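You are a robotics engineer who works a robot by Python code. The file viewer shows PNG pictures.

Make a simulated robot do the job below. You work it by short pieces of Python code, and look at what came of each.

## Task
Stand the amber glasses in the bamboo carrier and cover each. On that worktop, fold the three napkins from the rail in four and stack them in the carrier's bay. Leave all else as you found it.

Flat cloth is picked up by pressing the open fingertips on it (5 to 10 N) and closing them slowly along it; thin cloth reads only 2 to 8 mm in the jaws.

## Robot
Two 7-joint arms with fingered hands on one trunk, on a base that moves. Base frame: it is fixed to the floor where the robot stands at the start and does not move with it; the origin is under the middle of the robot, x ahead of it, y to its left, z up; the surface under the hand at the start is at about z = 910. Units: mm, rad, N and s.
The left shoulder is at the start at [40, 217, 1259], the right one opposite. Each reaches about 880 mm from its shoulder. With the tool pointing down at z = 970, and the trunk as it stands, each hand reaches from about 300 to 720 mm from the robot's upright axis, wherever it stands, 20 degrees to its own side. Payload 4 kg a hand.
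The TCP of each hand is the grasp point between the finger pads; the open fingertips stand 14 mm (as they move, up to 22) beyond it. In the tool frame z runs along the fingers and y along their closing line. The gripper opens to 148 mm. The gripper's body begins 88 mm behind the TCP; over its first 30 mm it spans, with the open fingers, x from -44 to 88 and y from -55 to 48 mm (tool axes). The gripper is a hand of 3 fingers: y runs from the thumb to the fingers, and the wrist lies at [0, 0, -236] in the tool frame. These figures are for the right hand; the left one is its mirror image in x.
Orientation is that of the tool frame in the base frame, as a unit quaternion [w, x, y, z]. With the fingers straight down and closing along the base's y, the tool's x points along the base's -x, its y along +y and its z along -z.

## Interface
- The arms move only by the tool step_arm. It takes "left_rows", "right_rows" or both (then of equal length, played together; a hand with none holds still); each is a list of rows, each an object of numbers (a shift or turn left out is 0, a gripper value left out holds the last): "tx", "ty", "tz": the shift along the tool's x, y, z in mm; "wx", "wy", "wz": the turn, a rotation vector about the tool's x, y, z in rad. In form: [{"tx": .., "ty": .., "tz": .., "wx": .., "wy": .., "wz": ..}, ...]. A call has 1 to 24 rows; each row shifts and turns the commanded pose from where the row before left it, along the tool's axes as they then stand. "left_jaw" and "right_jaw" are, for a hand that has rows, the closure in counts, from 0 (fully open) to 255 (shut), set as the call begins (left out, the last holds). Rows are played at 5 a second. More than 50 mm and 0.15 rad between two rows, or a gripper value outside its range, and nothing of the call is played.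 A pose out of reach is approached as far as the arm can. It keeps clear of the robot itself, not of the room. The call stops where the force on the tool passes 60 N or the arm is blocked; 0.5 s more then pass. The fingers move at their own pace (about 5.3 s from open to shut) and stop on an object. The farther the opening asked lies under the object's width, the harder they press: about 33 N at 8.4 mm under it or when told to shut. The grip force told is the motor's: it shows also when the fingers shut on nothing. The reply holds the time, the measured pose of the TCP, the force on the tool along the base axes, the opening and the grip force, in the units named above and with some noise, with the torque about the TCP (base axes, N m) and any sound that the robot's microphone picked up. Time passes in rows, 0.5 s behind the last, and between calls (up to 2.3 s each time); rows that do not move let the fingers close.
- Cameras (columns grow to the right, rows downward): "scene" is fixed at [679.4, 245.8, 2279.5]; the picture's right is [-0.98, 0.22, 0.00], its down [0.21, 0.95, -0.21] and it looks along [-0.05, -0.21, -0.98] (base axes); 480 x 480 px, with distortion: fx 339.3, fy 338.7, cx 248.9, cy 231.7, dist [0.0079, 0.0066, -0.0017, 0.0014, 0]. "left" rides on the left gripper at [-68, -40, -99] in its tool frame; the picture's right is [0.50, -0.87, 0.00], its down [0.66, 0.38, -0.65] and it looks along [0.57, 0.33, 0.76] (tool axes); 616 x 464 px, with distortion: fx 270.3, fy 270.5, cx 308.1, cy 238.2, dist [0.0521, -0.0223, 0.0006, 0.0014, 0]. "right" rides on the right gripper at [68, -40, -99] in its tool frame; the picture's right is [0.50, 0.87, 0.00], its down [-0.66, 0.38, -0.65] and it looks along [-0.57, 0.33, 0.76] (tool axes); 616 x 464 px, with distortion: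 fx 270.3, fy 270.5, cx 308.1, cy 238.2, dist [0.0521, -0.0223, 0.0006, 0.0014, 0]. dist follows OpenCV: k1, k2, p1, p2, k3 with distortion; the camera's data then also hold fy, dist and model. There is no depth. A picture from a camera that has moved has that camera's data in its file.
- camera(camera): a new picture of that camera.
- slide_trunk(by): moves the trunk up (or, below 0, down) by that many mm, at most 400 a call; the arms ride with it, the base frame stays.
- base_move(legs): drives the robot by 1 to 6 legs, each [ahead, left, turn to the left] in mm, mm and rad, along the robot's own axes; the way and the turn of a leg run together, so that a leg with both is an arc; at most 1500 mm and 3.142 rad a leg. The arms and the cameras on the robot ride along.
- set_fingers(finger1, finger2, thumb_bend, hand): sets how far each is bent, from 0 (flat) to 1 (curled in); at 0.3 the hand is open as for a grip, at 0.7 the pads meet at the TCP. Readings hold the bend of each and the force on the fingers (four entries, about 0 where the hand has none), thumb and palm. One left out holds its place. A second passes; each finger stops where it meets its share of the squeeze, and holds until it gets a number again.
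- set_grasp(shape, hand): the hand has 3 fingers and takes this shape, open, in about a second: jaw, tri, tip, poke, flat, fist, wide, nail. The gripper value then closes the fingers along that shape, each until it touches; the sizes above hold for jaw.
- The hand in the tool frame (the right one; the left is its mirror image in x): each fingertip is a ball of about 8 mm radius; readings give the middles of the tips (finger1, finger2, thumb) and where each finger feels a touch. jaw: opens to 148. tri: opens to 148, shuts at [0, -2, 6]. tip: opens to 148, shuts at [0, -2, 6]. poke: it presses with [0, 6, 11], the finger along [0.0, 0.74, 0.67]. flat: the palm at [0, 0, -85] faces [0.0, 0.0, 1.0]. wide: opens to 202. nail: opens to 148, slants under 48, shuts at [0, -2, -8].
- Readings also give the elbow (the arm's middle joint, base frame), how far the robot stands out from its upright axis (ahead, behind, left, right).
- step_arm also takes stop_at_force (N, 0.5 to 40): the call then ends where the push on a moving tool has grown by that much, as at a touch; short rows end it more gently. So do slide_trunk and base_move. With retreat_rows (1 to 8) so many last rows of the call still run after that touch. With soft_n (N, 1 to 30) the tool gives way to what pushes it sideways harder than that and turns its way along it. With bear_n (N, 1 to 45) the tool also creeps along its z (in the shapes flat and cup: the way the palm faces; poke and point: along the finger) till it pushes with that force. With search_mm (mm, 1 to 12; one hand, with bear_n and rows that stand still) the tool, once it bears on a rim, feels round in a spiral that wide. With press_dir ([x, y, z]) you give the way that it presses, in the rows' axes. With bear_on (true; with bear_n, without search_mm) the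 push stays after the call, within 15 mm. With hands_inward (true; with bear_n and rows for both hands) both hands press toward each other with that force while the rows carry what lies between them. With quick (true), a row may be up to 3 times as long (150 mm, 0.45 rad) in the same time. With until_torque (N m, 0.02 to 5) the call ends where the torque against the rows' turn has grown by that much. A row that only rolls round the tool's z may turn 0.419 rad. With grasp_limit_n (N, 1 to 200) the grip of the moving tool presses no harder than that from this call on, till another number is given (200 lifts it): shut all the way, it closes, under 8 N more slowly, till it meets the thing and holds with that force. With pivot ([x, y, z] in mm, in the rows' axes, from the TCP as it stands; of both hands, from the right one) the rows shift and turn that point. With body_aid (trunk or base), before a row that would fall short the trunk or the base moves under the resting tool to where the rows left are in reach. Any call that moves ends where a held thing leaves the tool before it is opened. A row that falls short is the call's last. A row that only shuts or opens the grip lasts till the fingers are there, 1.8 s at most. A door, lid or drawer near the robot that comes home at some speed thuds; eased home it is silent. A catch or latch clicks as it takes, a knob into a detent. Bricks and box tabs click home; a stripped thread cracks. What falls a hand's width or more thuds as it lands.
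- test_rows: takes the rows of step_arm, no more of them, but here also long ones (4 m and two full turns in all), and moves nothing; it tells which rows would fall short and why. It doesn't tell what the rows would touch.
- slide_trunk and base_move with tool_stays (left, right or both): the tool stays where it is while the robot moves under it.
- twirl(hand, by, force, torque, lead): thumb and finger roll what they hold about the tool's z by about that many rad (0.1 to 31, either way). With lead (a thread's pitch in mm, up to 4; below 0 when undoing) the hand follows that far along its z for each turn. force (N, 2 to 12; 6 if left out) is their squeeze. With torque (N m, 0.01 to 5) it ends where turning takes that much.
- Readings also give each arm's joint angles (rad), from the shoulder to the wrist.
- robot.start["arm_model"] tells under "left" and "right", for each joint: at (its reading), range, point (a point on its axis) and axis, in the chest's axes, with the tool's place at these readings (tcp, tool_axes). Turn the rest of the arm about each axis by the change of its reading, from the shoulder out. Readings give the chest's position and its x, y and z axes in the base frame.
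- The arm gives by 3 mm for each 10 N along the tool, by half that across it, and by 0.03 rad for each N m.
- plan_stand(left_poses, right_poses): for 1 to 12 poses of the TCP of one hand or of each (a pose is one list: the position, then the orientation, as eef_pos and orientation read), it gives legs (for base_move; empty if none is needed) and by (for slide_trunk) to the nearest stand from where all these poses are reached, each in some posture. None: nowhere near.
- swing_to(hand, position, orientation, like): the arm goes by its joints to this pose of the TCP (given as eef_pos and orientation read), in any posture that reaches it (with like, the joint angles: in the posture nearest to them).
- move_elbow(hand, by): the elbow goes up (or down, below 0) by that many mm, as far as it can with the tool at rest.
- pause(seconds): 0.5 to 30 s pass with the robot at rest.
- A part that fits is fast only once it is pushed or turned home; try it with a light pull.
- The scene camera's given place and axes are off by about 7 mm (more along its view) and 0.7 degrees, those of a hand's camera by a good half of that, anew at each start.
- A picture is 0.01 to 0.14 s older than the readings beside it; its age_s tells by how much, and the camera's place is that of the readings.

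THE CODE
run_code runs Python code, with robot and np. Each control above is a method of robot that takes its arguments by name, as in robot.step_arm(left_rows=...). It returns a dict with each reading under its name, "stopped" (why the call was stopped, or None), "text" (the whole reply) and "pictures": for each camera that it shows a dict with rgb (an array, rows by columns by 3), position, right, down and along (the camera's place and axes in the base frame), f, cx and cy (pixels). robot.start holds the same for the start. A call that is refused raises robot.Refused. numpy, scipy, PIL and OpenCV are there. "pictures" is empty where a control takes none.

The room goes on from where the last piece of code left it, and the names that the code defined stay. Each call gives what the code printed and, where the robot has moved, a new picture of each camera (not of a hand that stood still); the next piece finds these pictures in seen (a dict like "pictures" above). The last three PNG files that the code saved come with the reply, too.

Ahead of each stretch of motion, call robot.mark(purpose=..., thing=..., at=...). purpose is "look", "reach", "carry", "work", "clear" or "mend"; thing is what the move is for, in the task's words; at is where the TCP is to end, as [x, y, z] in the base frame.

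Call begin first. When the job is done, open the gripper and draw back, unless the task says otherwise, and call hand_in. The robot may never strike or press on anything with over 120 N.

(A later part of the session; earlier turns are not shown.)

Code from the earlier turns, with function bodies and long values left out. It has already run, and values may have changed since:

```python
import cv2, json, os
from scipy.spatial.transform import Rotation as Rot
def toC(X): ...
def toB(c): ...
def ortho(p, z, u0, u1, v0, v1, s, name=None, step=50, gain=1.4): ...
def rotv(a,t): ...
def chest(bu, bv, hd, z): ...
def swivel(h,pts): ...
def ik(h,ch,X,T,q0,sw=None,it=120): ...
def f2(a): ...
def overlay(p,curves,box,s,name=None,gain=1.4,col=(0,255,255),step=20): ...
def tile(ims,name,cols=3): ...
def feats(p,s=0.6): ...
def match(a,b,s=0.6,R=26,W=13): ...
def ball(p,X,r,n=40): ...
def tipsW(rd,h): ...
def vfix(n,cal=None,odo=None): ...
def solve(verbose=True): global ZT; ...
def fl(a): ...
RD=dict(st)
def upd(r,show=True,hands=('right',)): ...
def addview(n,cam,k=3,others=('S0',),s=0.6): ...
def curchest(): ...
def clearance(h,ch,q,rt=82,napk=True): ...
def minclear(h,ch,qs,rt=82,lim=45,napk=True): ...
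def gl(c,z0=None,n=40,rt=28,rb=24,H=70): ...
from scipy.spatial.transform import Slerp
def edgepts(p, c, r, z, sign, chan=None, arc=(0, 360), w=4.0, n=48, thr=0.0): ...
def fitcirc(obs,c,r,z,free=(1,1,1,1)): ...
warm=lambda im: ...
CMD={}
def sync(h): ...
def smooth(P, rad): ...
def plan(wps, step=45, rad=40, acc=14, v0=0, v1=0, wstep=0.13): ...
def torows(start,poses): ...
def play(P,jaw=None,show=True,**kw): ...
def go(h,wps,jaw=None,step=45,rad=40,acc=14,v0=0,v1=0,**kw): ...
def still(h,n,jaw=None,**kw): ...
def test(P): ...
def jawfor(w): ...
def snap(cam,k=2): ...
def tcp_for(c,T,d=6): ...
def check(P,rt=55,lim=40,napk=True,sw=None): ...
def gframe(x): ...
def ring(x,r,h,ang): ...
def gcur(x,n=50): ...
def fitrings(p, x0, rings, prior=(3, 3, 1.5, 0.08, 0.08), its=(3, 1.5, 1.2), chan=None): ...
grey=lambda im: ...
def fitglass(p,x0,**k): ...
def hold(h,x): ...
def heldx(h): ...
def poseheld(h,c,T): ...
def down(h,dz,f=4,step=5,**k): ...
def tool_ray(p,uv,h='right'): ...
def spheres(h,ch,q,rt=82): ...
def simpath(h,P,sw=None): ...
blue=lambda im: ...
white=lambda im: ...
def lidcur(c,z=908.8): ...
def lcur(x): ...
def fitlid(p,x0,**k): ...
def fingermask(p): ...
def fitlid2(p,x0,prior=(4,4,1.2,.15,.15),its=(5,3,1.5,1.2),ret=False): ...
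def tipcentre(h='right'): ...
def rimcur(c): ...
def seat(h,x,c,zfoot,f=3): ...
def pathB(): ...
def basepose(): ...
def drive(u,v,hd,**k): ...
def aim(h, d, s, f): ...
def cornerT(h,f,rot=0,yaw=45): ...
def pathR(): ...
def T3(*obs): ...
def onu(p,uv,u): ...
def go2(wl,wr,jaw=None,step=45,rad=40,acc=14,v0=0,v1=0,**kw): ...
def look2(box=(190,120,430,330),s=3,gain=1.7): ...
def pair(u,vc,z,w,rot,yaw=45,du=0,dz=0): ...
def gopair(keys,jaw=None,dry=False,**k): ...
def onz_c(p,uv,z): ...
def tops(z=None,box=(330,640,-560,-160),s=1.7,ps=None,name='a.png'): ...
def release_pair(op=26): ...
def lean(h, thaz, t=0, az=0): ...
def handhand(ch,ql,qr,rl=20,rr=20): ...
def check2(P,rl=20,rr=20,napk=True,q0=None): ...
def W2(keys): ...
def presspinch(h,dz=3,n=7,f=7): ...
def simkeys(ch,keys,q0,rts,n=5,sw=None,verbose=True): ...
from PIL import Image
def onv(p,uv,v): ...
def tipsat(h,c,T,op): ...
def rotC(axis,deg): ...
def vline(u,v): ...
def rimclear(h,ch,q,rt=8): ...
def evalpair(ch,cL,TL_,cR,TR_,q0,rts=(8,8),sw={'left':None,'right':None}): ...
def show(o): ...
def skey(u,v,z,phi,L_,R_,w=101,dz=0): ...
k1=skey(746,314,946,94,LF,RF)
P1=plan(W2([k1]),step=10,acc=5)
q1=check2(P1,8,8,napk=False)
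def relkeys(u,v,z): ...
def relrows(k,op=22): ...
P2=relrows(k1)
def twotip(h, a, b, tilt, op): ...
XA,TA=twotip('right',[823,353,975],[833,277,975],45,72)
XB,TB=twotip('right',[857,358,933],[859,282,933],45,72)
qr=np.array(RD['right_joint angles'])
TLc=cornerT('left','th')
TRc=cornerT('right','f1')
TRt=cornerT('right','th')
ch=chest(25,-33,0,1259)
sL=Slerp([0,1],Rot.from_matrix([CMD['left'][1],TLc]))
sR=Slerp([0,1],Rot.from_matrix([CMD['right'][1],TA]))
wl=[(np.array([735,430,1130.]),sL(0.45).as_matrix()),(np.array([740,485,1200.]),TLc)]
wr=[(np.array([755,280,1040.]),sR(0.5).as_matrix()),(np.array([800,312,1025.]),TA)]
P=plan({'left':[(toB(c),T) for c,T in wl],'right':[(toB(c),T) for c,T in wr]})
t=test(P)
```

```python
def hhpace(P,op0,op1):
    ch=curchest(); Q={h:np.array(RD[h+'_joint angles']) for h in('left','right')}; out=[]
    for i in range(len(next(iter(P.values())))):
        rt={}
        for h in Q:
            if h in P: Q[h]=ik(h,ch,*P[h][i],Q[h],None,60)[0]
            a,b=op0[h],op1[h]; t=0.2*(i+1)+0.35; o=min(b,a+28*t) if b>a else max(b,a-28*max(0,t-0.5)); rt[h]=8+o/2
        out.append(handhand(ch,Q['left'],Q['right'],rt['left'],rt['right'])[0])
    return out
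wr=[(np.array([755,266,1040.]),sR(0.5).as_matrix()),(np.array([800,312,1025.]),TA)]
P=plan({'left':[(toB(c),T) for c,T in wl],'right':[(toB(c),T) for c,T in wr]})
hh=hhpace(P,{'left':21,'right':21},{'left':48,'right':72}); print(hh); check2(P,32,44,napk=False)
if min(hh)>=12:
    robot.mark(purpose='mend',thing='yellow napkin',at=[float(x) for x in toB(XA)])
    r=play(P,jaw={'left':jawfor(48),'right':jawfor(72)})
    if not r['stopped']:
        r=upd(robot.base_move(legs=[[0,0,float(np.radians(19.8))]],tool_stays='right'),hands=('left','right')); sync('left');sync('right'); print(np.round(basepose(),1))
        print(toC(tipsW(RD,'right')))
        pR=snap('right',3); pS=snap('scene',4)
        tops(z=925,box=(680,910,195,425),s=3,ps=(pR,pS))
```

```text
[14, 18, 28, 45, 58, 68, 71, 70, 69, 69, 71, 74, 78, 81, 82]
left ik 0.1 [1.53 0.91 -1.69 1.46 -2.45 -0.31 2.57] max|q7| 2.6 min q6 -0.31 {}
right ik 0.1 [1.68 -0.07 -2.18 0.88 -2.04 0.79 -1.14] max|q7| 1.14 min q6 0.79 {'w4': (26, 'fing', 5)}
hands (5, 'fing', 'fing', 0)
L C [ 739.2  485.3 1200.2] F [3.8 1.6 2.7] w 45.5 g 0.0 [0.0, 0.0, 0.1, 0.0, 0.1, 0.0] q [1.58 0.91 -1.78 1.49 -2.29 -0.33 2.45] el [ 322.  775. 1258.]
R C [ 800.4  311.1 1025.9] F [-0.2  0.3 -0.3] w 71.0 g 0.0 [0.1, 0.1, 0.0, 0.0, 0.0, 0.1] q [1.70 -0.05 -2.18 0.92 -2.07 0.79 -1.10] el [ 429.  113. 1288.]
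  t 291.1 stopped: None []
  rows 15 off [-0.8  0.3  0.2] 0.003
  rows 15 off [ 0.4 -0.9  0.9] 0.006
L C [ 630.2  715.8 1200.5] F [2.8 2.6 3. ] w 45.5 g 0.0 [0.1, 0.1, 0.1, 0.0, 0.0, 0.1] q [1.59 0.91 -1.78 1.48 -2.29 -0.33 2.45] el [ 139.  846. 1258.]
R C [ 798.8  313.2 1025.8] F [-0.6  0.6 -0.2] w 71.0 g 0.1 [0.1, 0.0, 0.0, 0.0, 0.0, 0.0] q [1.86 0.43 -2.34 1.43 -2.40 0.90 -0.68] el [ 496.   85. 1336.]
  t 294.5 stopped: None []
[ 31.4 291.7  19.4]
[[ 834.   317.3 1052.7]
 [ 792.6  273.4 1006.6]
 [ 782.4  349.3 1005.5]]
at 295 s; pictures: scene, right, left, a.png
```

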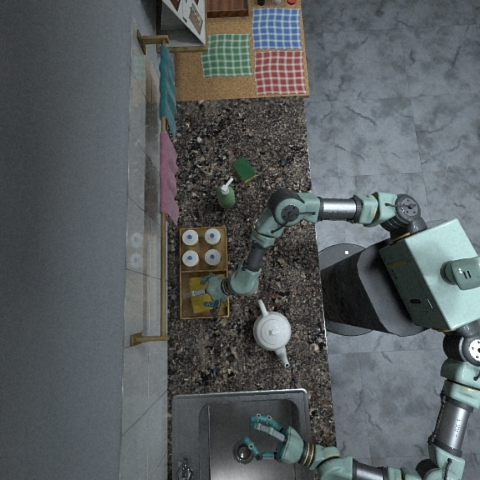

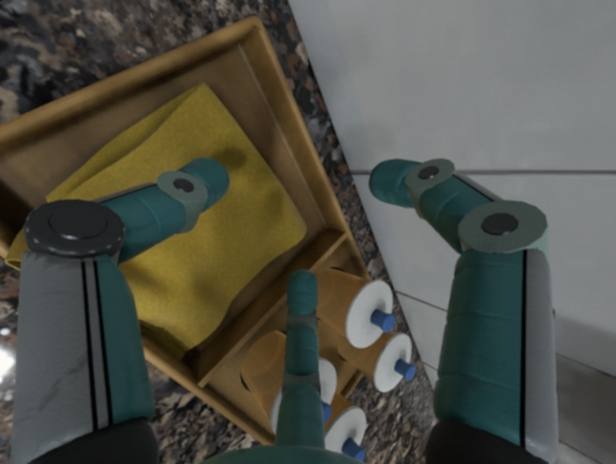

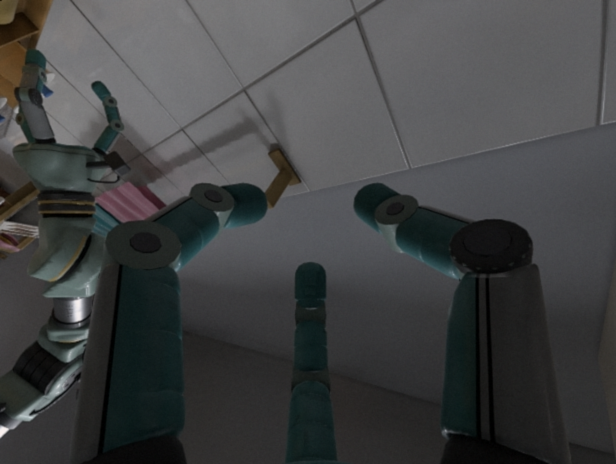

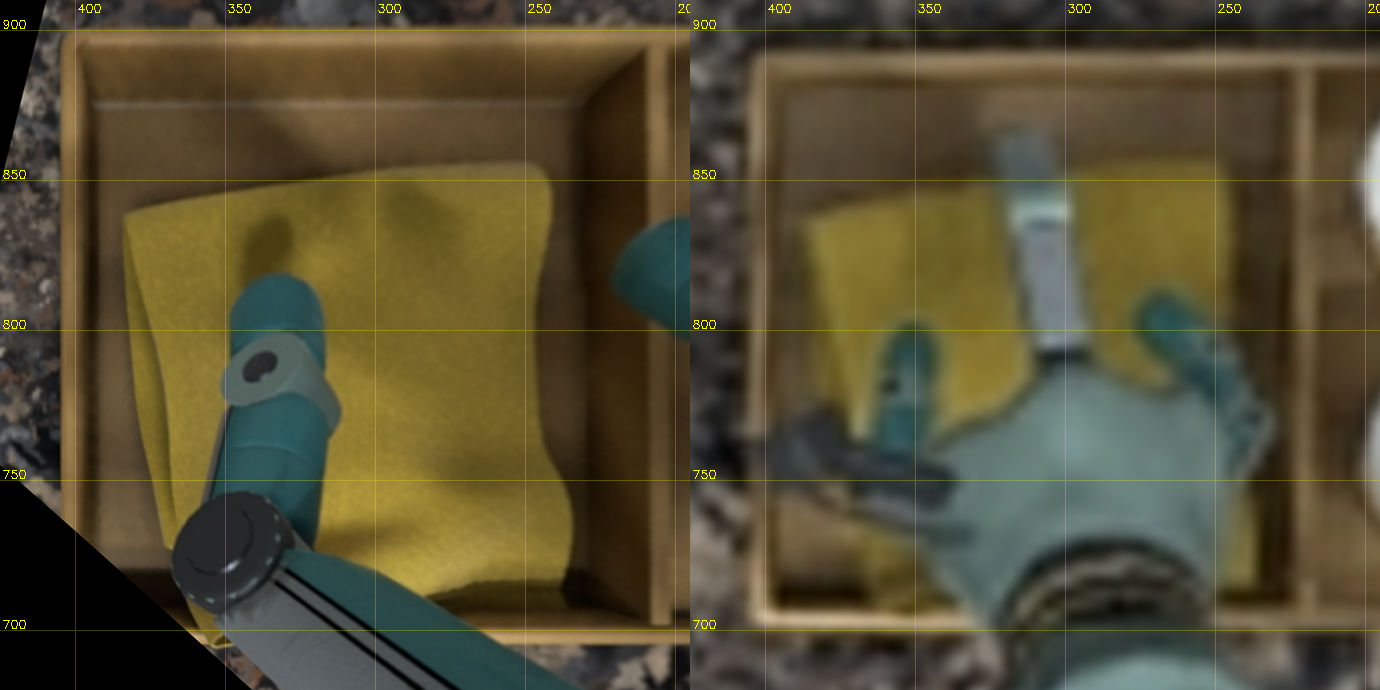

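```python
print(tipsat('right',toC(CMD['right'][0]),CMD['right'][1],71)-toC(tipsW(RD,'right')))
X1,T1=twotip('right',[821,353,932.6],[832,277,932.6],45,71)
P=plan({'right':[(toB(X1+[-3,0,25]),T1),(toB(X1),T1)]},step=25,rad=15,acc=6); check2(P,32,44,napk=False)
robot.mark(purpose='mend',thing='yellow napkin',at=[float(x) for x in toB(X1)])
r=play(P); print(toC(tipsW(RD,'right')))
pR=snap('right',3); pS=snap('scene',4)
tops(z=925,box=(680,910,195,425),s=3,ps=(pR,pS))
```

```text
[[-0.5  0.7 -0.3]
 [ 0.4  1.  -0.4]
 [ 0.4 -0.3  0.6]]
left ik 0.0 [1.59 0.90 -1.78 1.47 -2.29 -0.34 2.46] max|q7| 2.46 min q6 -0.34 {}
right ik 0.1 [1.64 0.35 -2.31 1.09 -2.32 0.72 -0.76] max|q7| 0.77 min q6 0.72 {'w4': (37, 'fing', 3)}
hands (323, 'fing', 'cam', 0)
R C [838.  316.7 952.2] F [-0.6  0.4  0.4] w 71.0 g 0.0 [0.0, 0.1, 0.0, 0.0, 0.0, 0.1] q [1.63 0.37 -2.25 1.11 -2.37 0.77 -0.79] el [ 503.  110. 1259.]
  t 297.1 stopped: None []
  rows 8 off [ 0.5  0.1 -0. ] 0.003
[[873.2 321.1 978.9]
 [832.1 276.8 933.1]
 [821.2 352.6 931.9]]
at 297 s; pictures: scene, right, left, a.png
```

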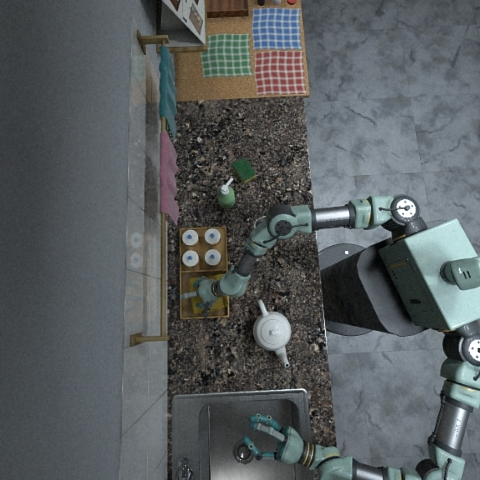

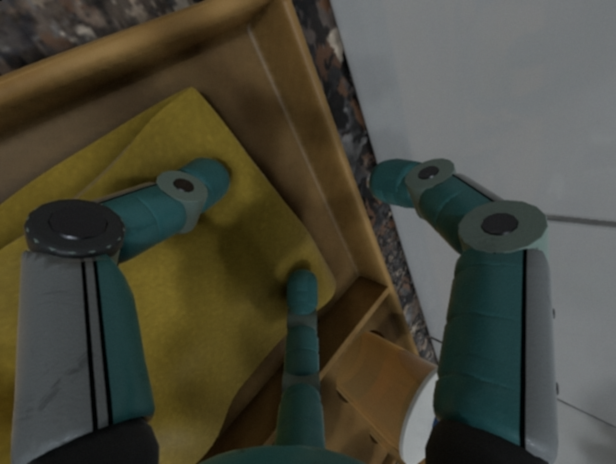

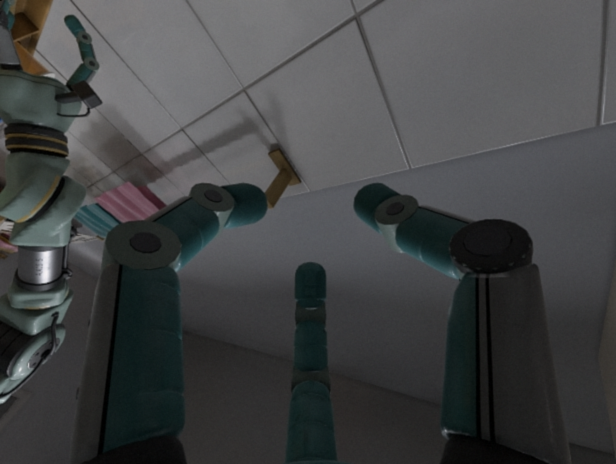

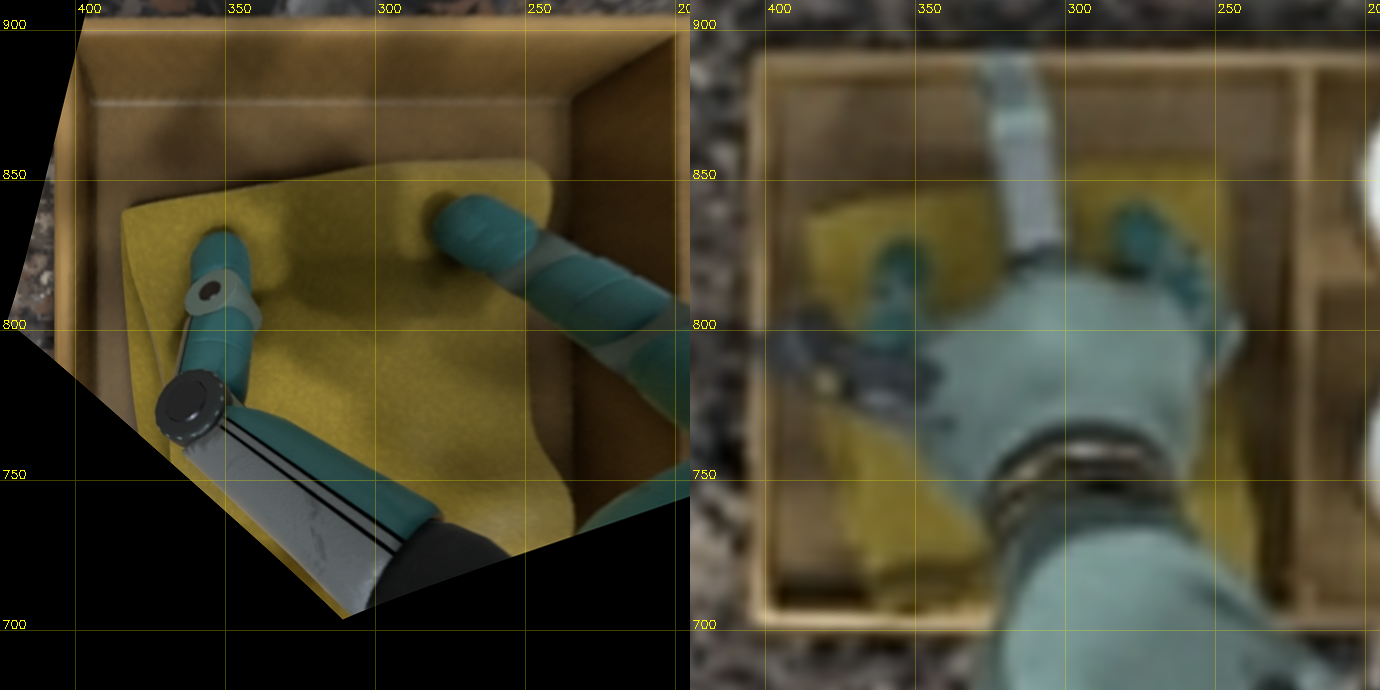

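```python
pR0,pS0=pR,pS
X2,T2=twotip('right',[839,356,933],[845,279,933],45,71)
r=go('right',[(X2,T2)],step=5,acc=3); print(toC(tipsW(RD,'right')))
pR=snap('right',3); pS=snap('scene',5)
tops(z=925,box=(680,910,195,425),s=3,ps=(pR0,pS0,pR,pS))
```

```text
R C [854.  319.5 952.1] F [-0.8  0.6 -0.8] w 71.0 g 0.0 [0.1, 0.1, 0.0, 0.1, 0.0, 0.0] q [1.57 0.33 -2.17 0.97 -2.33 0.82 -0.90] el [ 503.  127. 1243.]
  t 298.7 stopped: None []
  rows 5 off [ 0.9  1.1 -0.5] 0.006
[[889.5 321.6 978.7]
 [845.4 280.1 933. ]
 [839.4 356.4 931.9]]
at 299 s; pictures: scene, right, a.png
```

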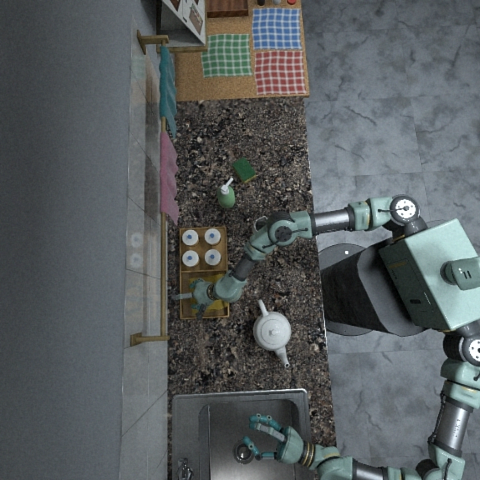

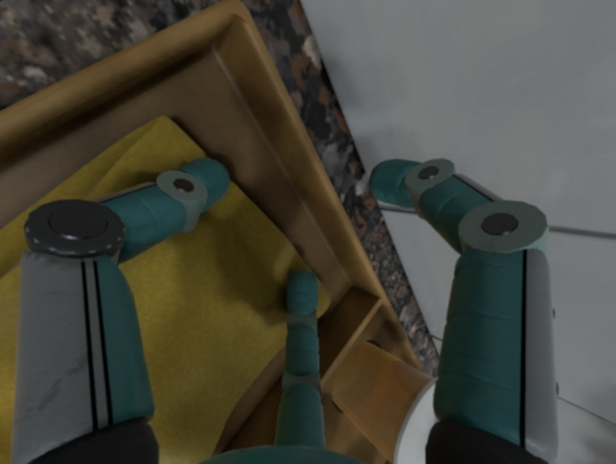

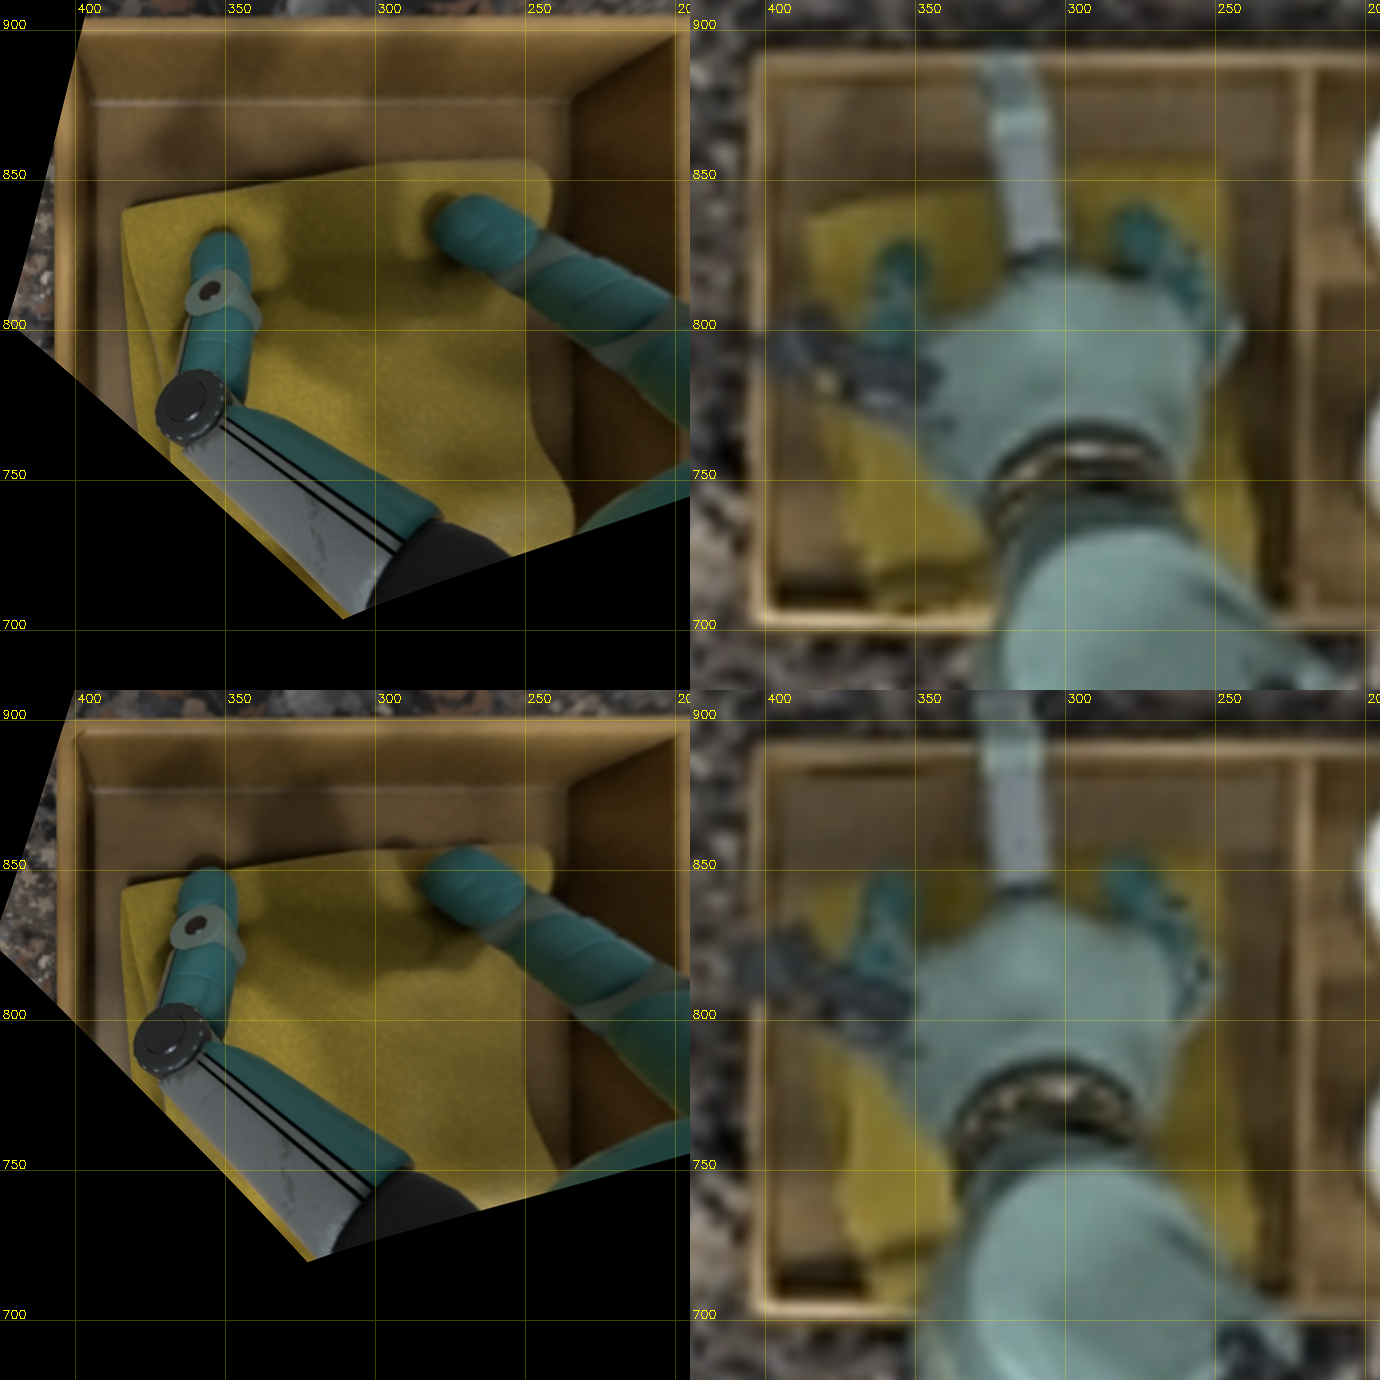

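```python
def shift(p0,p1,z,u0,u1,v0,v1,m=22,s=4):
    def hp(p,box):
        g=ortho(p,z,*box,s,step=0,gain=1.5).astype(np.float32)[:,:,:2].mean(2); return cv2.GaussianBlur(g,(0,0),1.2)-cv2.GaussianBlur(g,(0,0),6)
    a=hp(p0,(u0,u1,v0,v1)); b=hp(p1,(u0-m,u1+m,v0-m,v1+m)); r=cv2.matchTemplate(b,a,cv2.TM_CCOEFF_NORMED); _,mx,_,loc=cv2.minMaxLoc(r)
    return round(m-loc[1]/s,1),round(m-loc[0]/s,1),round(mx,2)
for b in [(770,795,305,335),(790,812,310,335),(770,795,260,290),(745,765,262,290),(822,838,364,378)]: print(b,shift(pR0,pR,925,*b))
print('sliver',shift(pR0,pR,920,785,805,374,381))
tile([ortho(p_,922,690,760,330,410,8,gain=1.5) for p_ in (pS0,pS)],'a.png',2)
```

```text
(770, 795, 305, 335) (18.5, 11.0, 0.6)
(790, 812, 310, 335) (5.0, 1.2, 0.44)
(770, 795, 260, 290) (4.8, 1.2, 0.77)
(745, 765, 262, 290) (-2.2, -13.0, 0.63)
(822, 838, 364, 378) (1.8, 4.5, 0.43)
sliver (9.2, 8.8, 0.71)
at 299 s; pictures: a.png
```

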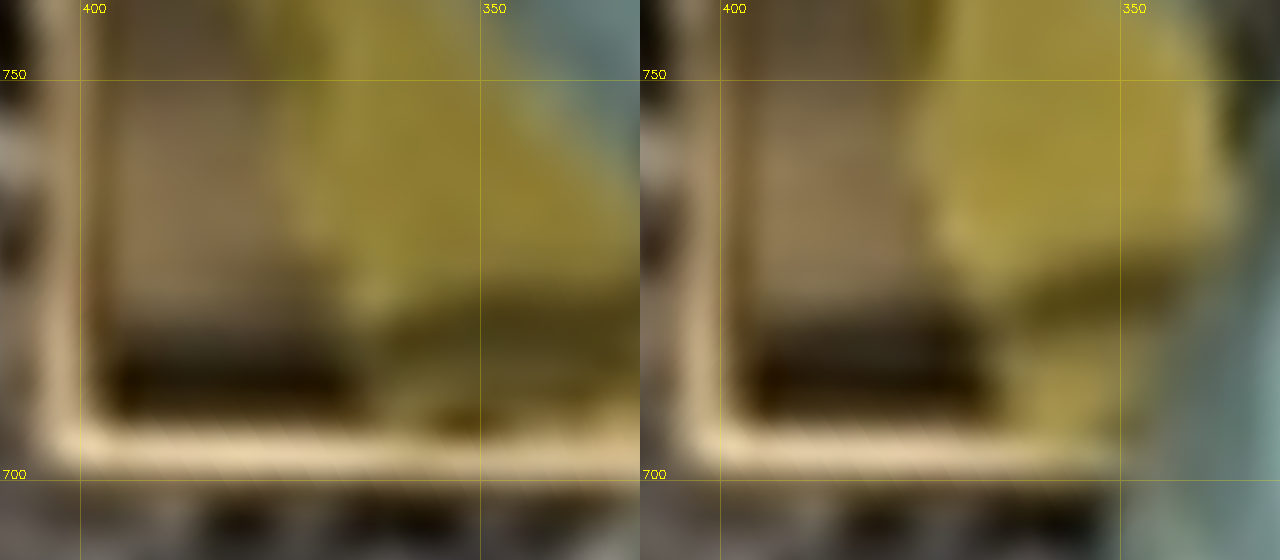

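```python
def TT(a,b,z): return twotip('right',list(a)+[z],list(b)+[z],45,71)
w=[TT((838,356),(845,279),942),TT((823,354),(834,278),942),TT((822,354),(833,278),931.3)]
r=go('right',w,step=12,rad=5,acc=5,show=False); print(toC(tipsW(RD,'right')))
pR0=snap('right',3)
r=go('right',[TT((843,357),(848,280),931.5)],step=4,acc=3); print(toC(tipsW(RD,'right')))
pR=snap('right',3); pS=snap('scene',5)
tops(z=925,box=(680,910,195,425),s=3,ps=(pR0,pR,pS))
for b in [(775,795,312,335),(790,812,310,335),(770,795,262,290),(790,810,265,295)]: print(b,shift(pR0,pR,925,*b))
```

```text
[[874.9 322.7 977.2]
 [833.5 278.8 931.1]
 [822.8 354.7 930.5]]
R C [857.6 320.5 950.2] F [-1.3 -0.4 -0.2] w 71.0 g 0.1 [0.1, 0.0, 0.0, 0.0, 0.0, 0.0] q [1.56 0.31 -2.16 0.94 -2.32 0.82 -0.90] el [ 502.  132. 1239.]
  t 302.1 stopped: None []
  rows 6 off [ 1.   1.3 -0.9] 0.002
[[893.  322.  977. ]
 [848.5 281.2 931. ]
 [843.6 357.7 930. ]]
(775, 795, 312, 335) (22.0, 13.2, 0.3)
(790, 812, 310, 335) (3.0, 0.8, 0.51)
(770, 795, 262, 290) (2.8, 0.5, 0.79)
(790, 810, 265, 295) (12.0, 3.8, 0.58)
at 302 s; pictures: scene, right, a.png
```

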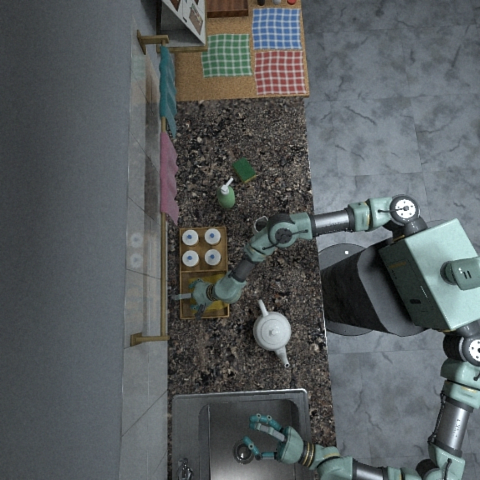

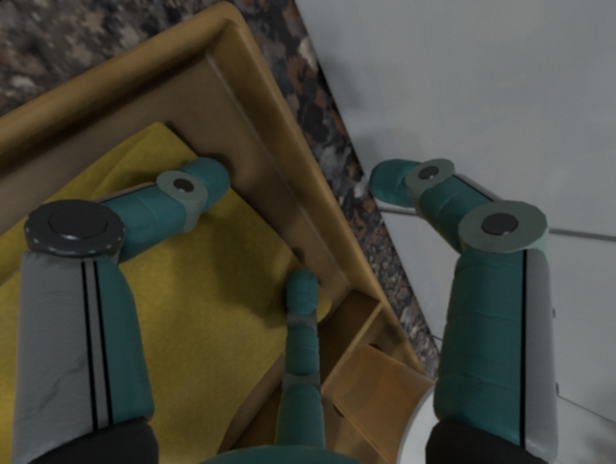

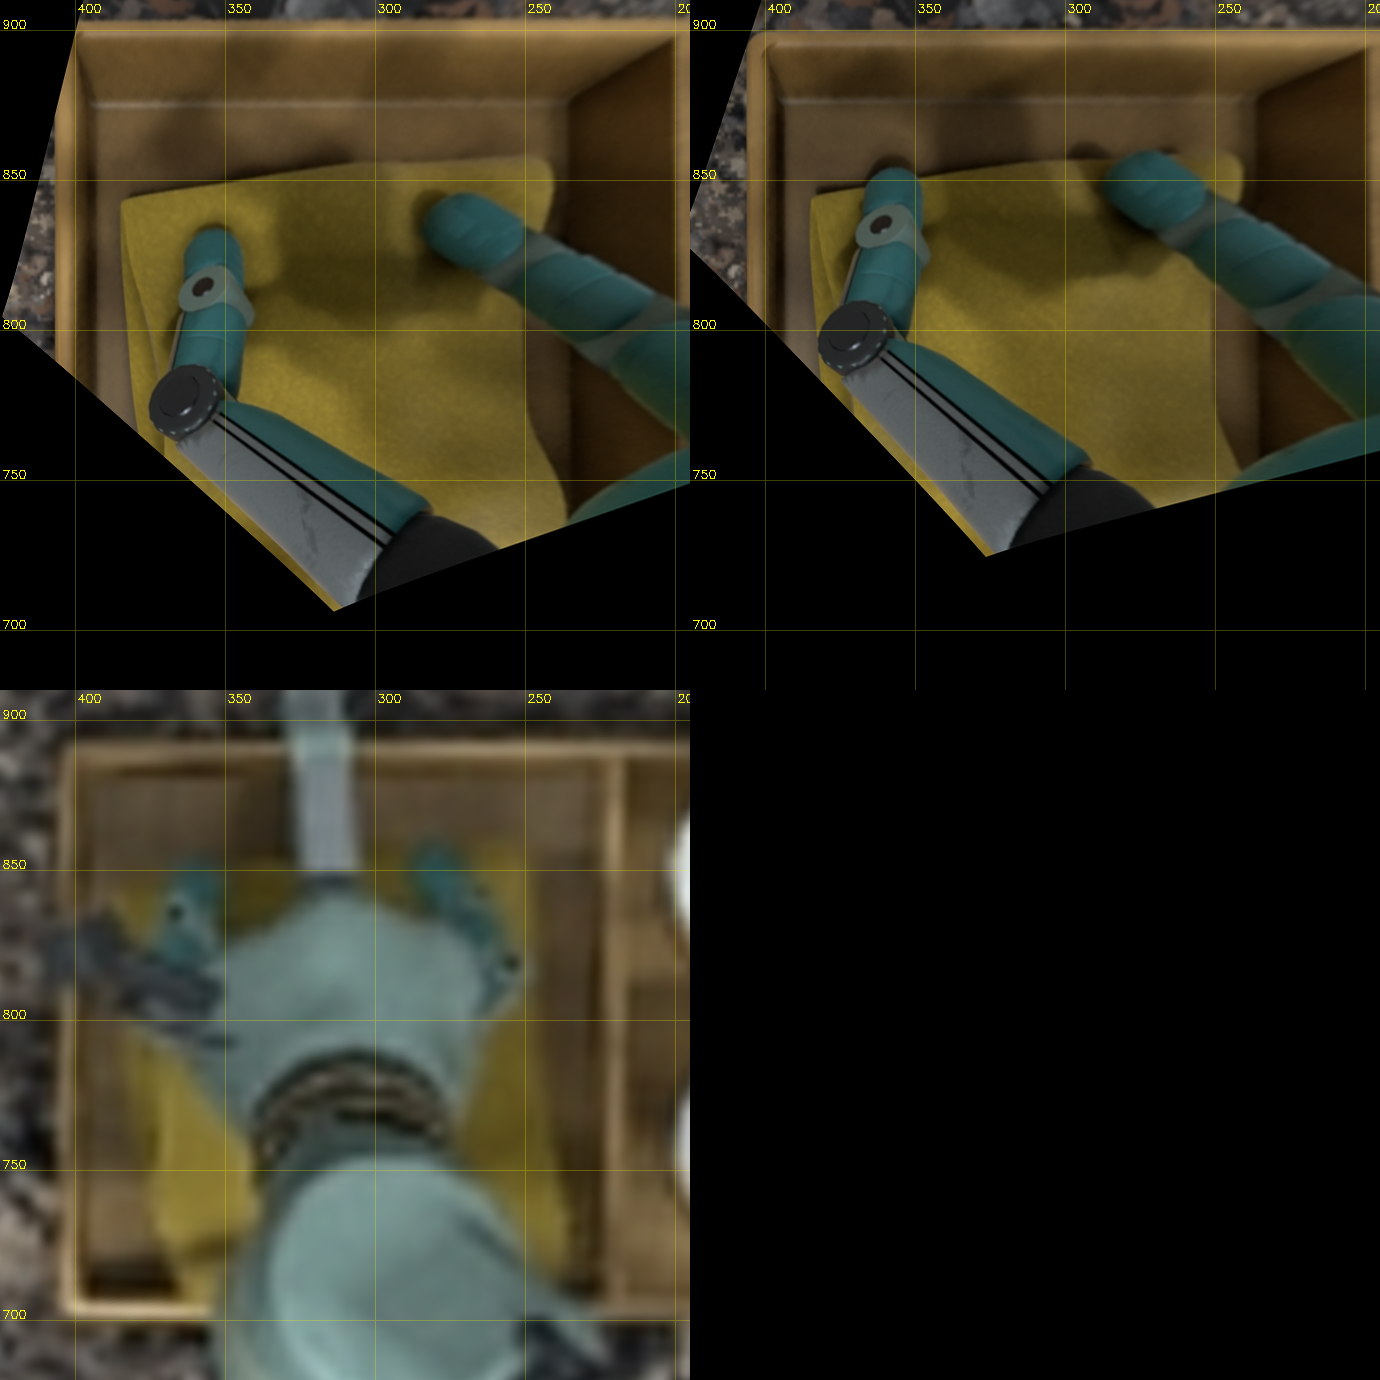

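```python
Rz=rotv([0,0,1],np.radians(basepose()[2])); TRr=Rz@TRc
sR=Slerp([0,1],Rot.from_matrix([CMD['right'][1],TRr]))
robot.mark(purpose='clear',thing='yellow napkin',at=[float(x) for x in toB([790,330,1075])])
P=plan({'right':[(toB([853,320,985]),CMD['right'][1]),(toB([790,330,1075]),sR(0.3).as_matrix())]},step=35,rad=25); check2(P,32,44,napk=False)
r=play(P,jaw=jawfor(48))
pR=snap('right',3); pS=snap('scene',5)
tops(z=922,box=(680,910,195,425),s=3.5,ps=(pR,pS))
```

```text
left ik 0.0 [1.58 0.90 -1.78 1.47 -2.29 -0.33 2.46] max|q7| 2.46 min q6 -0.33 {}
right ik 0.1 [1.74 0.67 -1.97 1.47 -2.25 0.73 -0.72] max|q7| 0.92 min q6 0.73 {}
hands (331, 'fing', 'fing', 7)
R C [ 790.7  330.7 1075.1] F [ 0.2  0.5 -0.4] w 46.5 g 0.1 [0.0, 0.0, 0.0, 0.0, 0.0, 0.0] q [1.74 0.67 -1.95 1.49 -2.27 0.75 -0.72] el [ 489.    4. 1301.]
  t 304.5 stopped: None []
  rows 8 off [0.7 0.7 0.1] 0.002
at 304 s; pictures: scene, right, a.png
```

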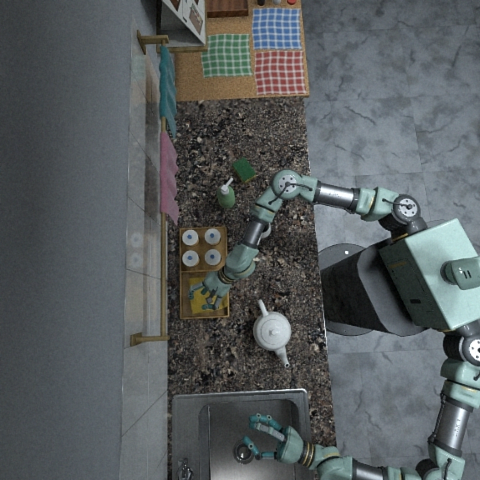

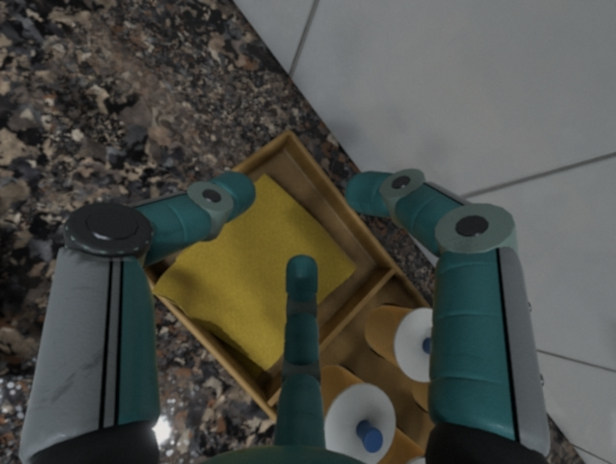

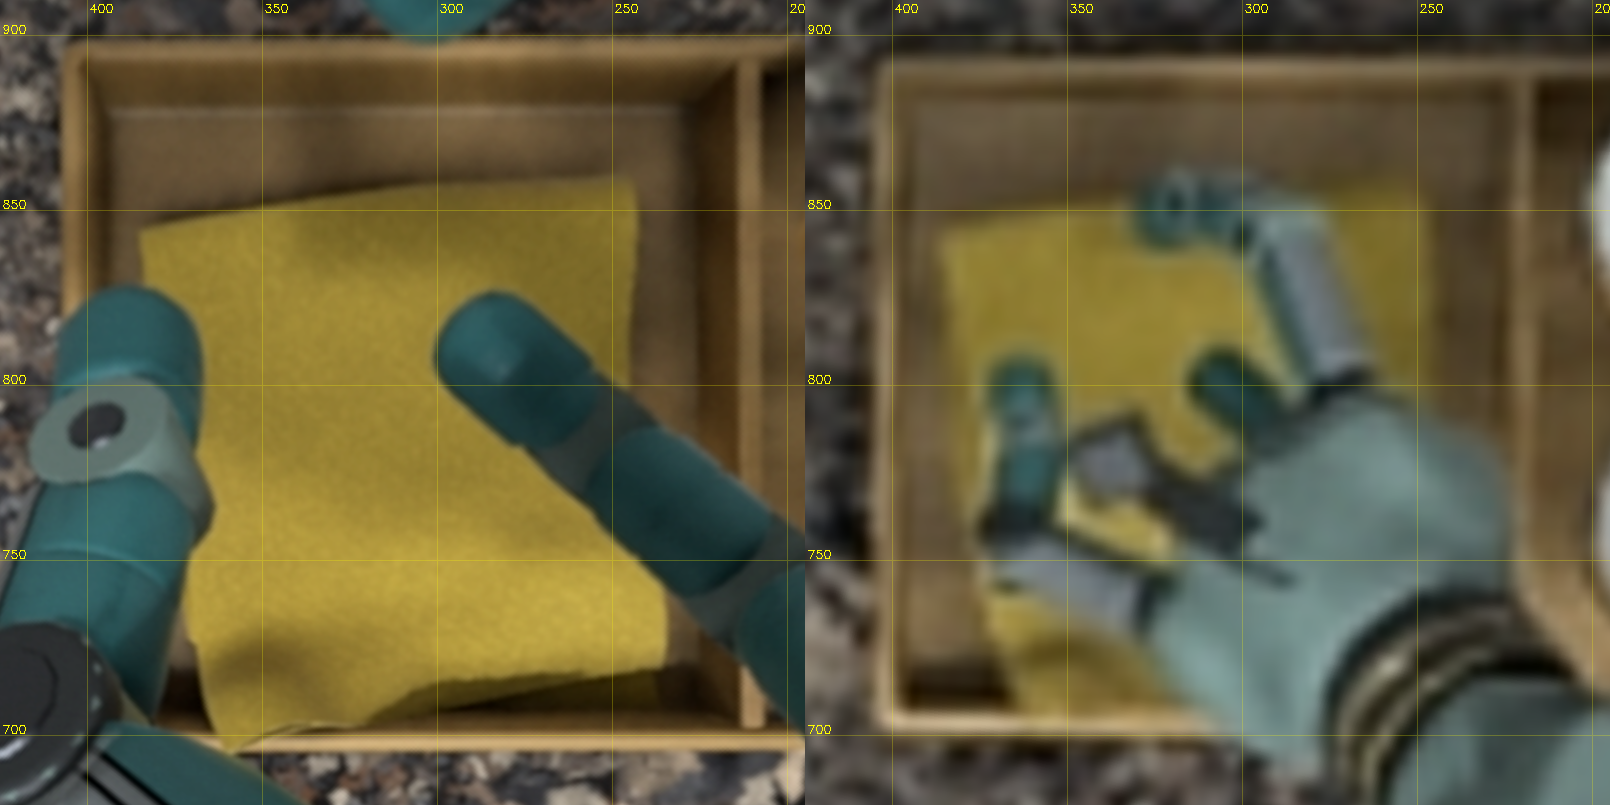

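```python
def TT(a,b,z,t=15): return twotip('right',list(a)+[z],list(b)+[z],t,71)
w=[TT((766,345),(770,269),985,25),TT((764,345),(768,269),931)]
P=plan({'right':[(toB(c),T) for c,T in w]},step=35,rad=25,acc=8); q=check2(P,32,44,napk=False); print(rimclear('right',curchest(),q['right'],44), test(P)[:30])
for a,b in [((724,345),(726,269)),((744,345),(744,269))]:
    X,T=TT(a,b,926); qq=ik('right',curchest(),toB(X),T,q['right'])[0]; print(rimclear('right',curchest(),qq,44),minclear('right',curchest(),[qq],44,40,False))
```

```text
left ik 0.0 [1.58 0.90 -1.78 1.47 -2.29 -0.34 2.46] max|q7| 2.46 min q6 -0.34 {}
right ik 0.2 [1.58 0.26 -2.10 0.70 -1.66 1.22 -1.71] max|q7| 1.71 min q6 0.75 {'w4': (30, 'fing', 8)}
hands (331, 'fing', 'fing', 0)
(7, 'fingT') every row is in reach
right fi
(2, 'fing') {}
(2, 'fingT') {'w4': (38, 'fing', 0)}
at 304 s; pictures: scene
```

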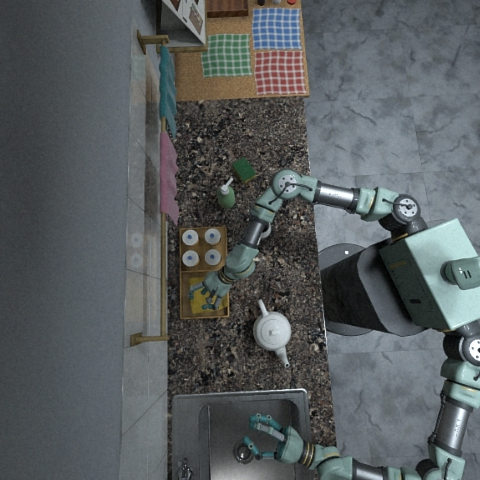

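```python
robot.mark(purpose='mend',thing='yellow napkin',at=[float(x) for x in toB(TT((786,345),(782,269),930)[0])])
r=play(P,jaw=jawfor(72))
T=CMD['right'][1]; pd=[float(x) for x in T.T@np.array([0,0,-1.])]
r=still('right',3,bear_n=4,press_dir=pd); sync('right'); t0=toC(tipsW(RD,'right')); print(t0)
z0=float(t0[1:,2].mean())
X2,T2=TT((785,346),(782,270),z0)
r=go('right',[(X2,T2)],step=6,acc=3,bear_n=4,press_dir=pd); sync('right'); print(toC(tipsW(RD,'right')))
pR=snap('right',3); pS=snap('scene',5)
tops(z=920,box=(680,910,195,425),s=3.5,ps=(pR,pS))
```

```text
R C [786.9 310.1 942.3] F [-0.4  0.2 -0.6] w 70.7 g 0.1 [0.0, 0.1, 0.0, 0.1, 0.0, 0.0] q [1.59 0.27 -2.11 0.73 -1.66 1.21 -1.69] el [ 501.  148. 1252.]
  t 307.0 stopped: None []
  rows 11 off [ 1.5  2.1 -0.1] 0.005
R C [786.5 309.7 937.6] F [-0.2  0.5  2.5] w 71.0 g 0.0 [0.0, 0.1, 0.0, 0.0, 0.0, 0.0] q [1.58 0.27 -2.11 0.72 -1.66 1.21 -1.69] el [ 501.  149. 1249.]
  t 308.5 stopped: None []
  rows 3 off [ 1.   1.7 -4.8] 0.003
[[831.1 312.3 942.9]
 [769.5 271.  927. ]
 [764.9 345.9 926.2]]
R C [804.  307.8 937.5] F [-3.  -0.   4.5] w 71.0 g 0.0 [0.1, 0.0, 0.1, 0.0, 0.0, 0.0] q [1.51 0.14 -2.09 0.36 -1.61 1.32 -1.85] el [ 489.  197. 1221.]
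  t 310.3 stopped: None []
  rows 5 off [ 1.   0.6 -0.5] 0.009
[[848.6 306.  942.5]
 [782.6 270.6 926.6]
 [786.  345.9 926.1]]
at 310 s; pictures: scene, right, left, a.png
```

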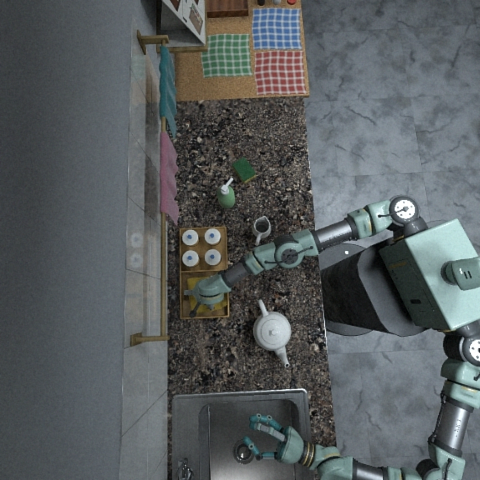

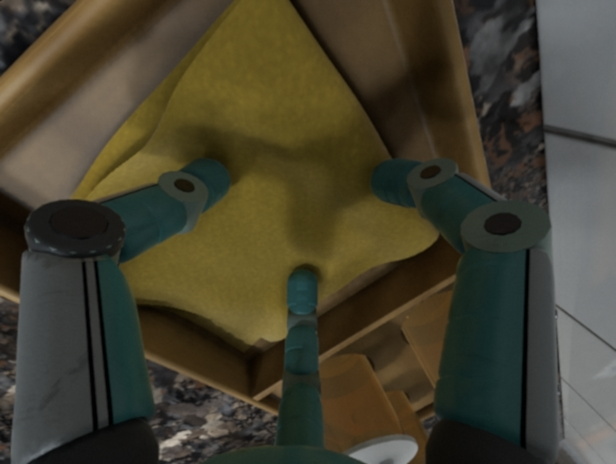

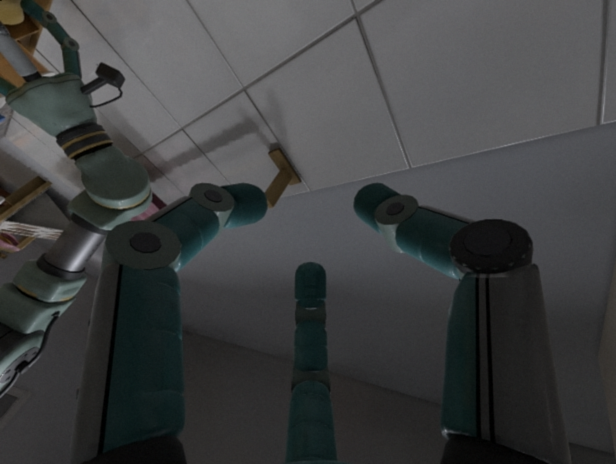

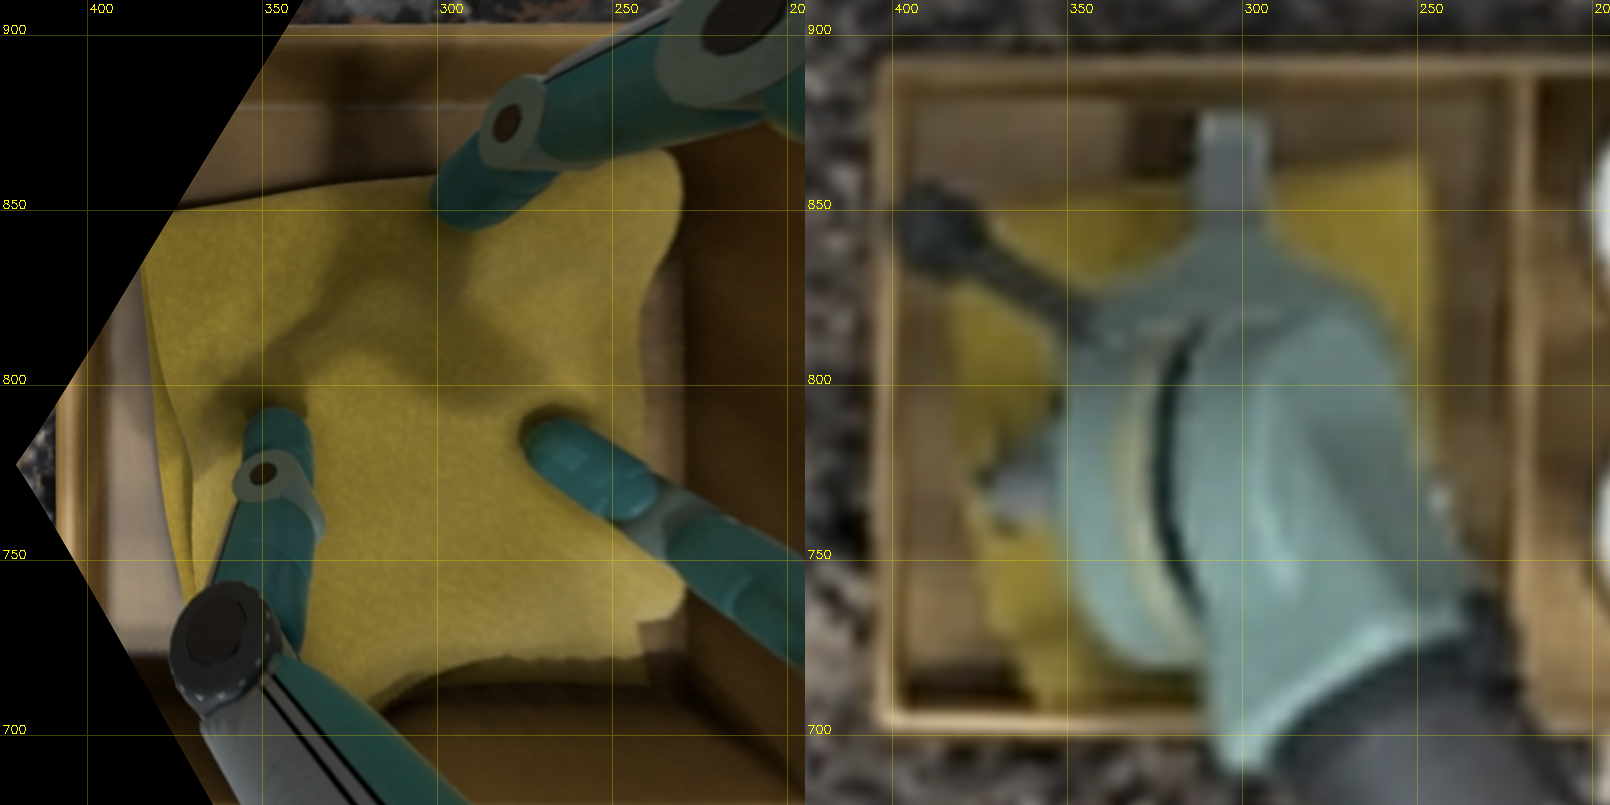

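```python
pR=snap('right',6); pS=snap('scene',8)
im=overlay(pR,[],(60,130,460,400),3.4,gain=1.0,step=20); im=(255*(np.clip(im/255.*1.5,0,1))**0.65).astype(np.uint8); Image.fromarray(im).save('c.png')
im=ortho(pR,917,690,780,215,345,9,gain=1.6); im=(255*(im/255.)**0.6).astype(np.uint8); Image.fromarray(im).save('d.png'); print(toC(pR['position']))
```

```text
[ 823.5  374.6 1041.7]
at 310 s; pictures: c.png, d.png
```

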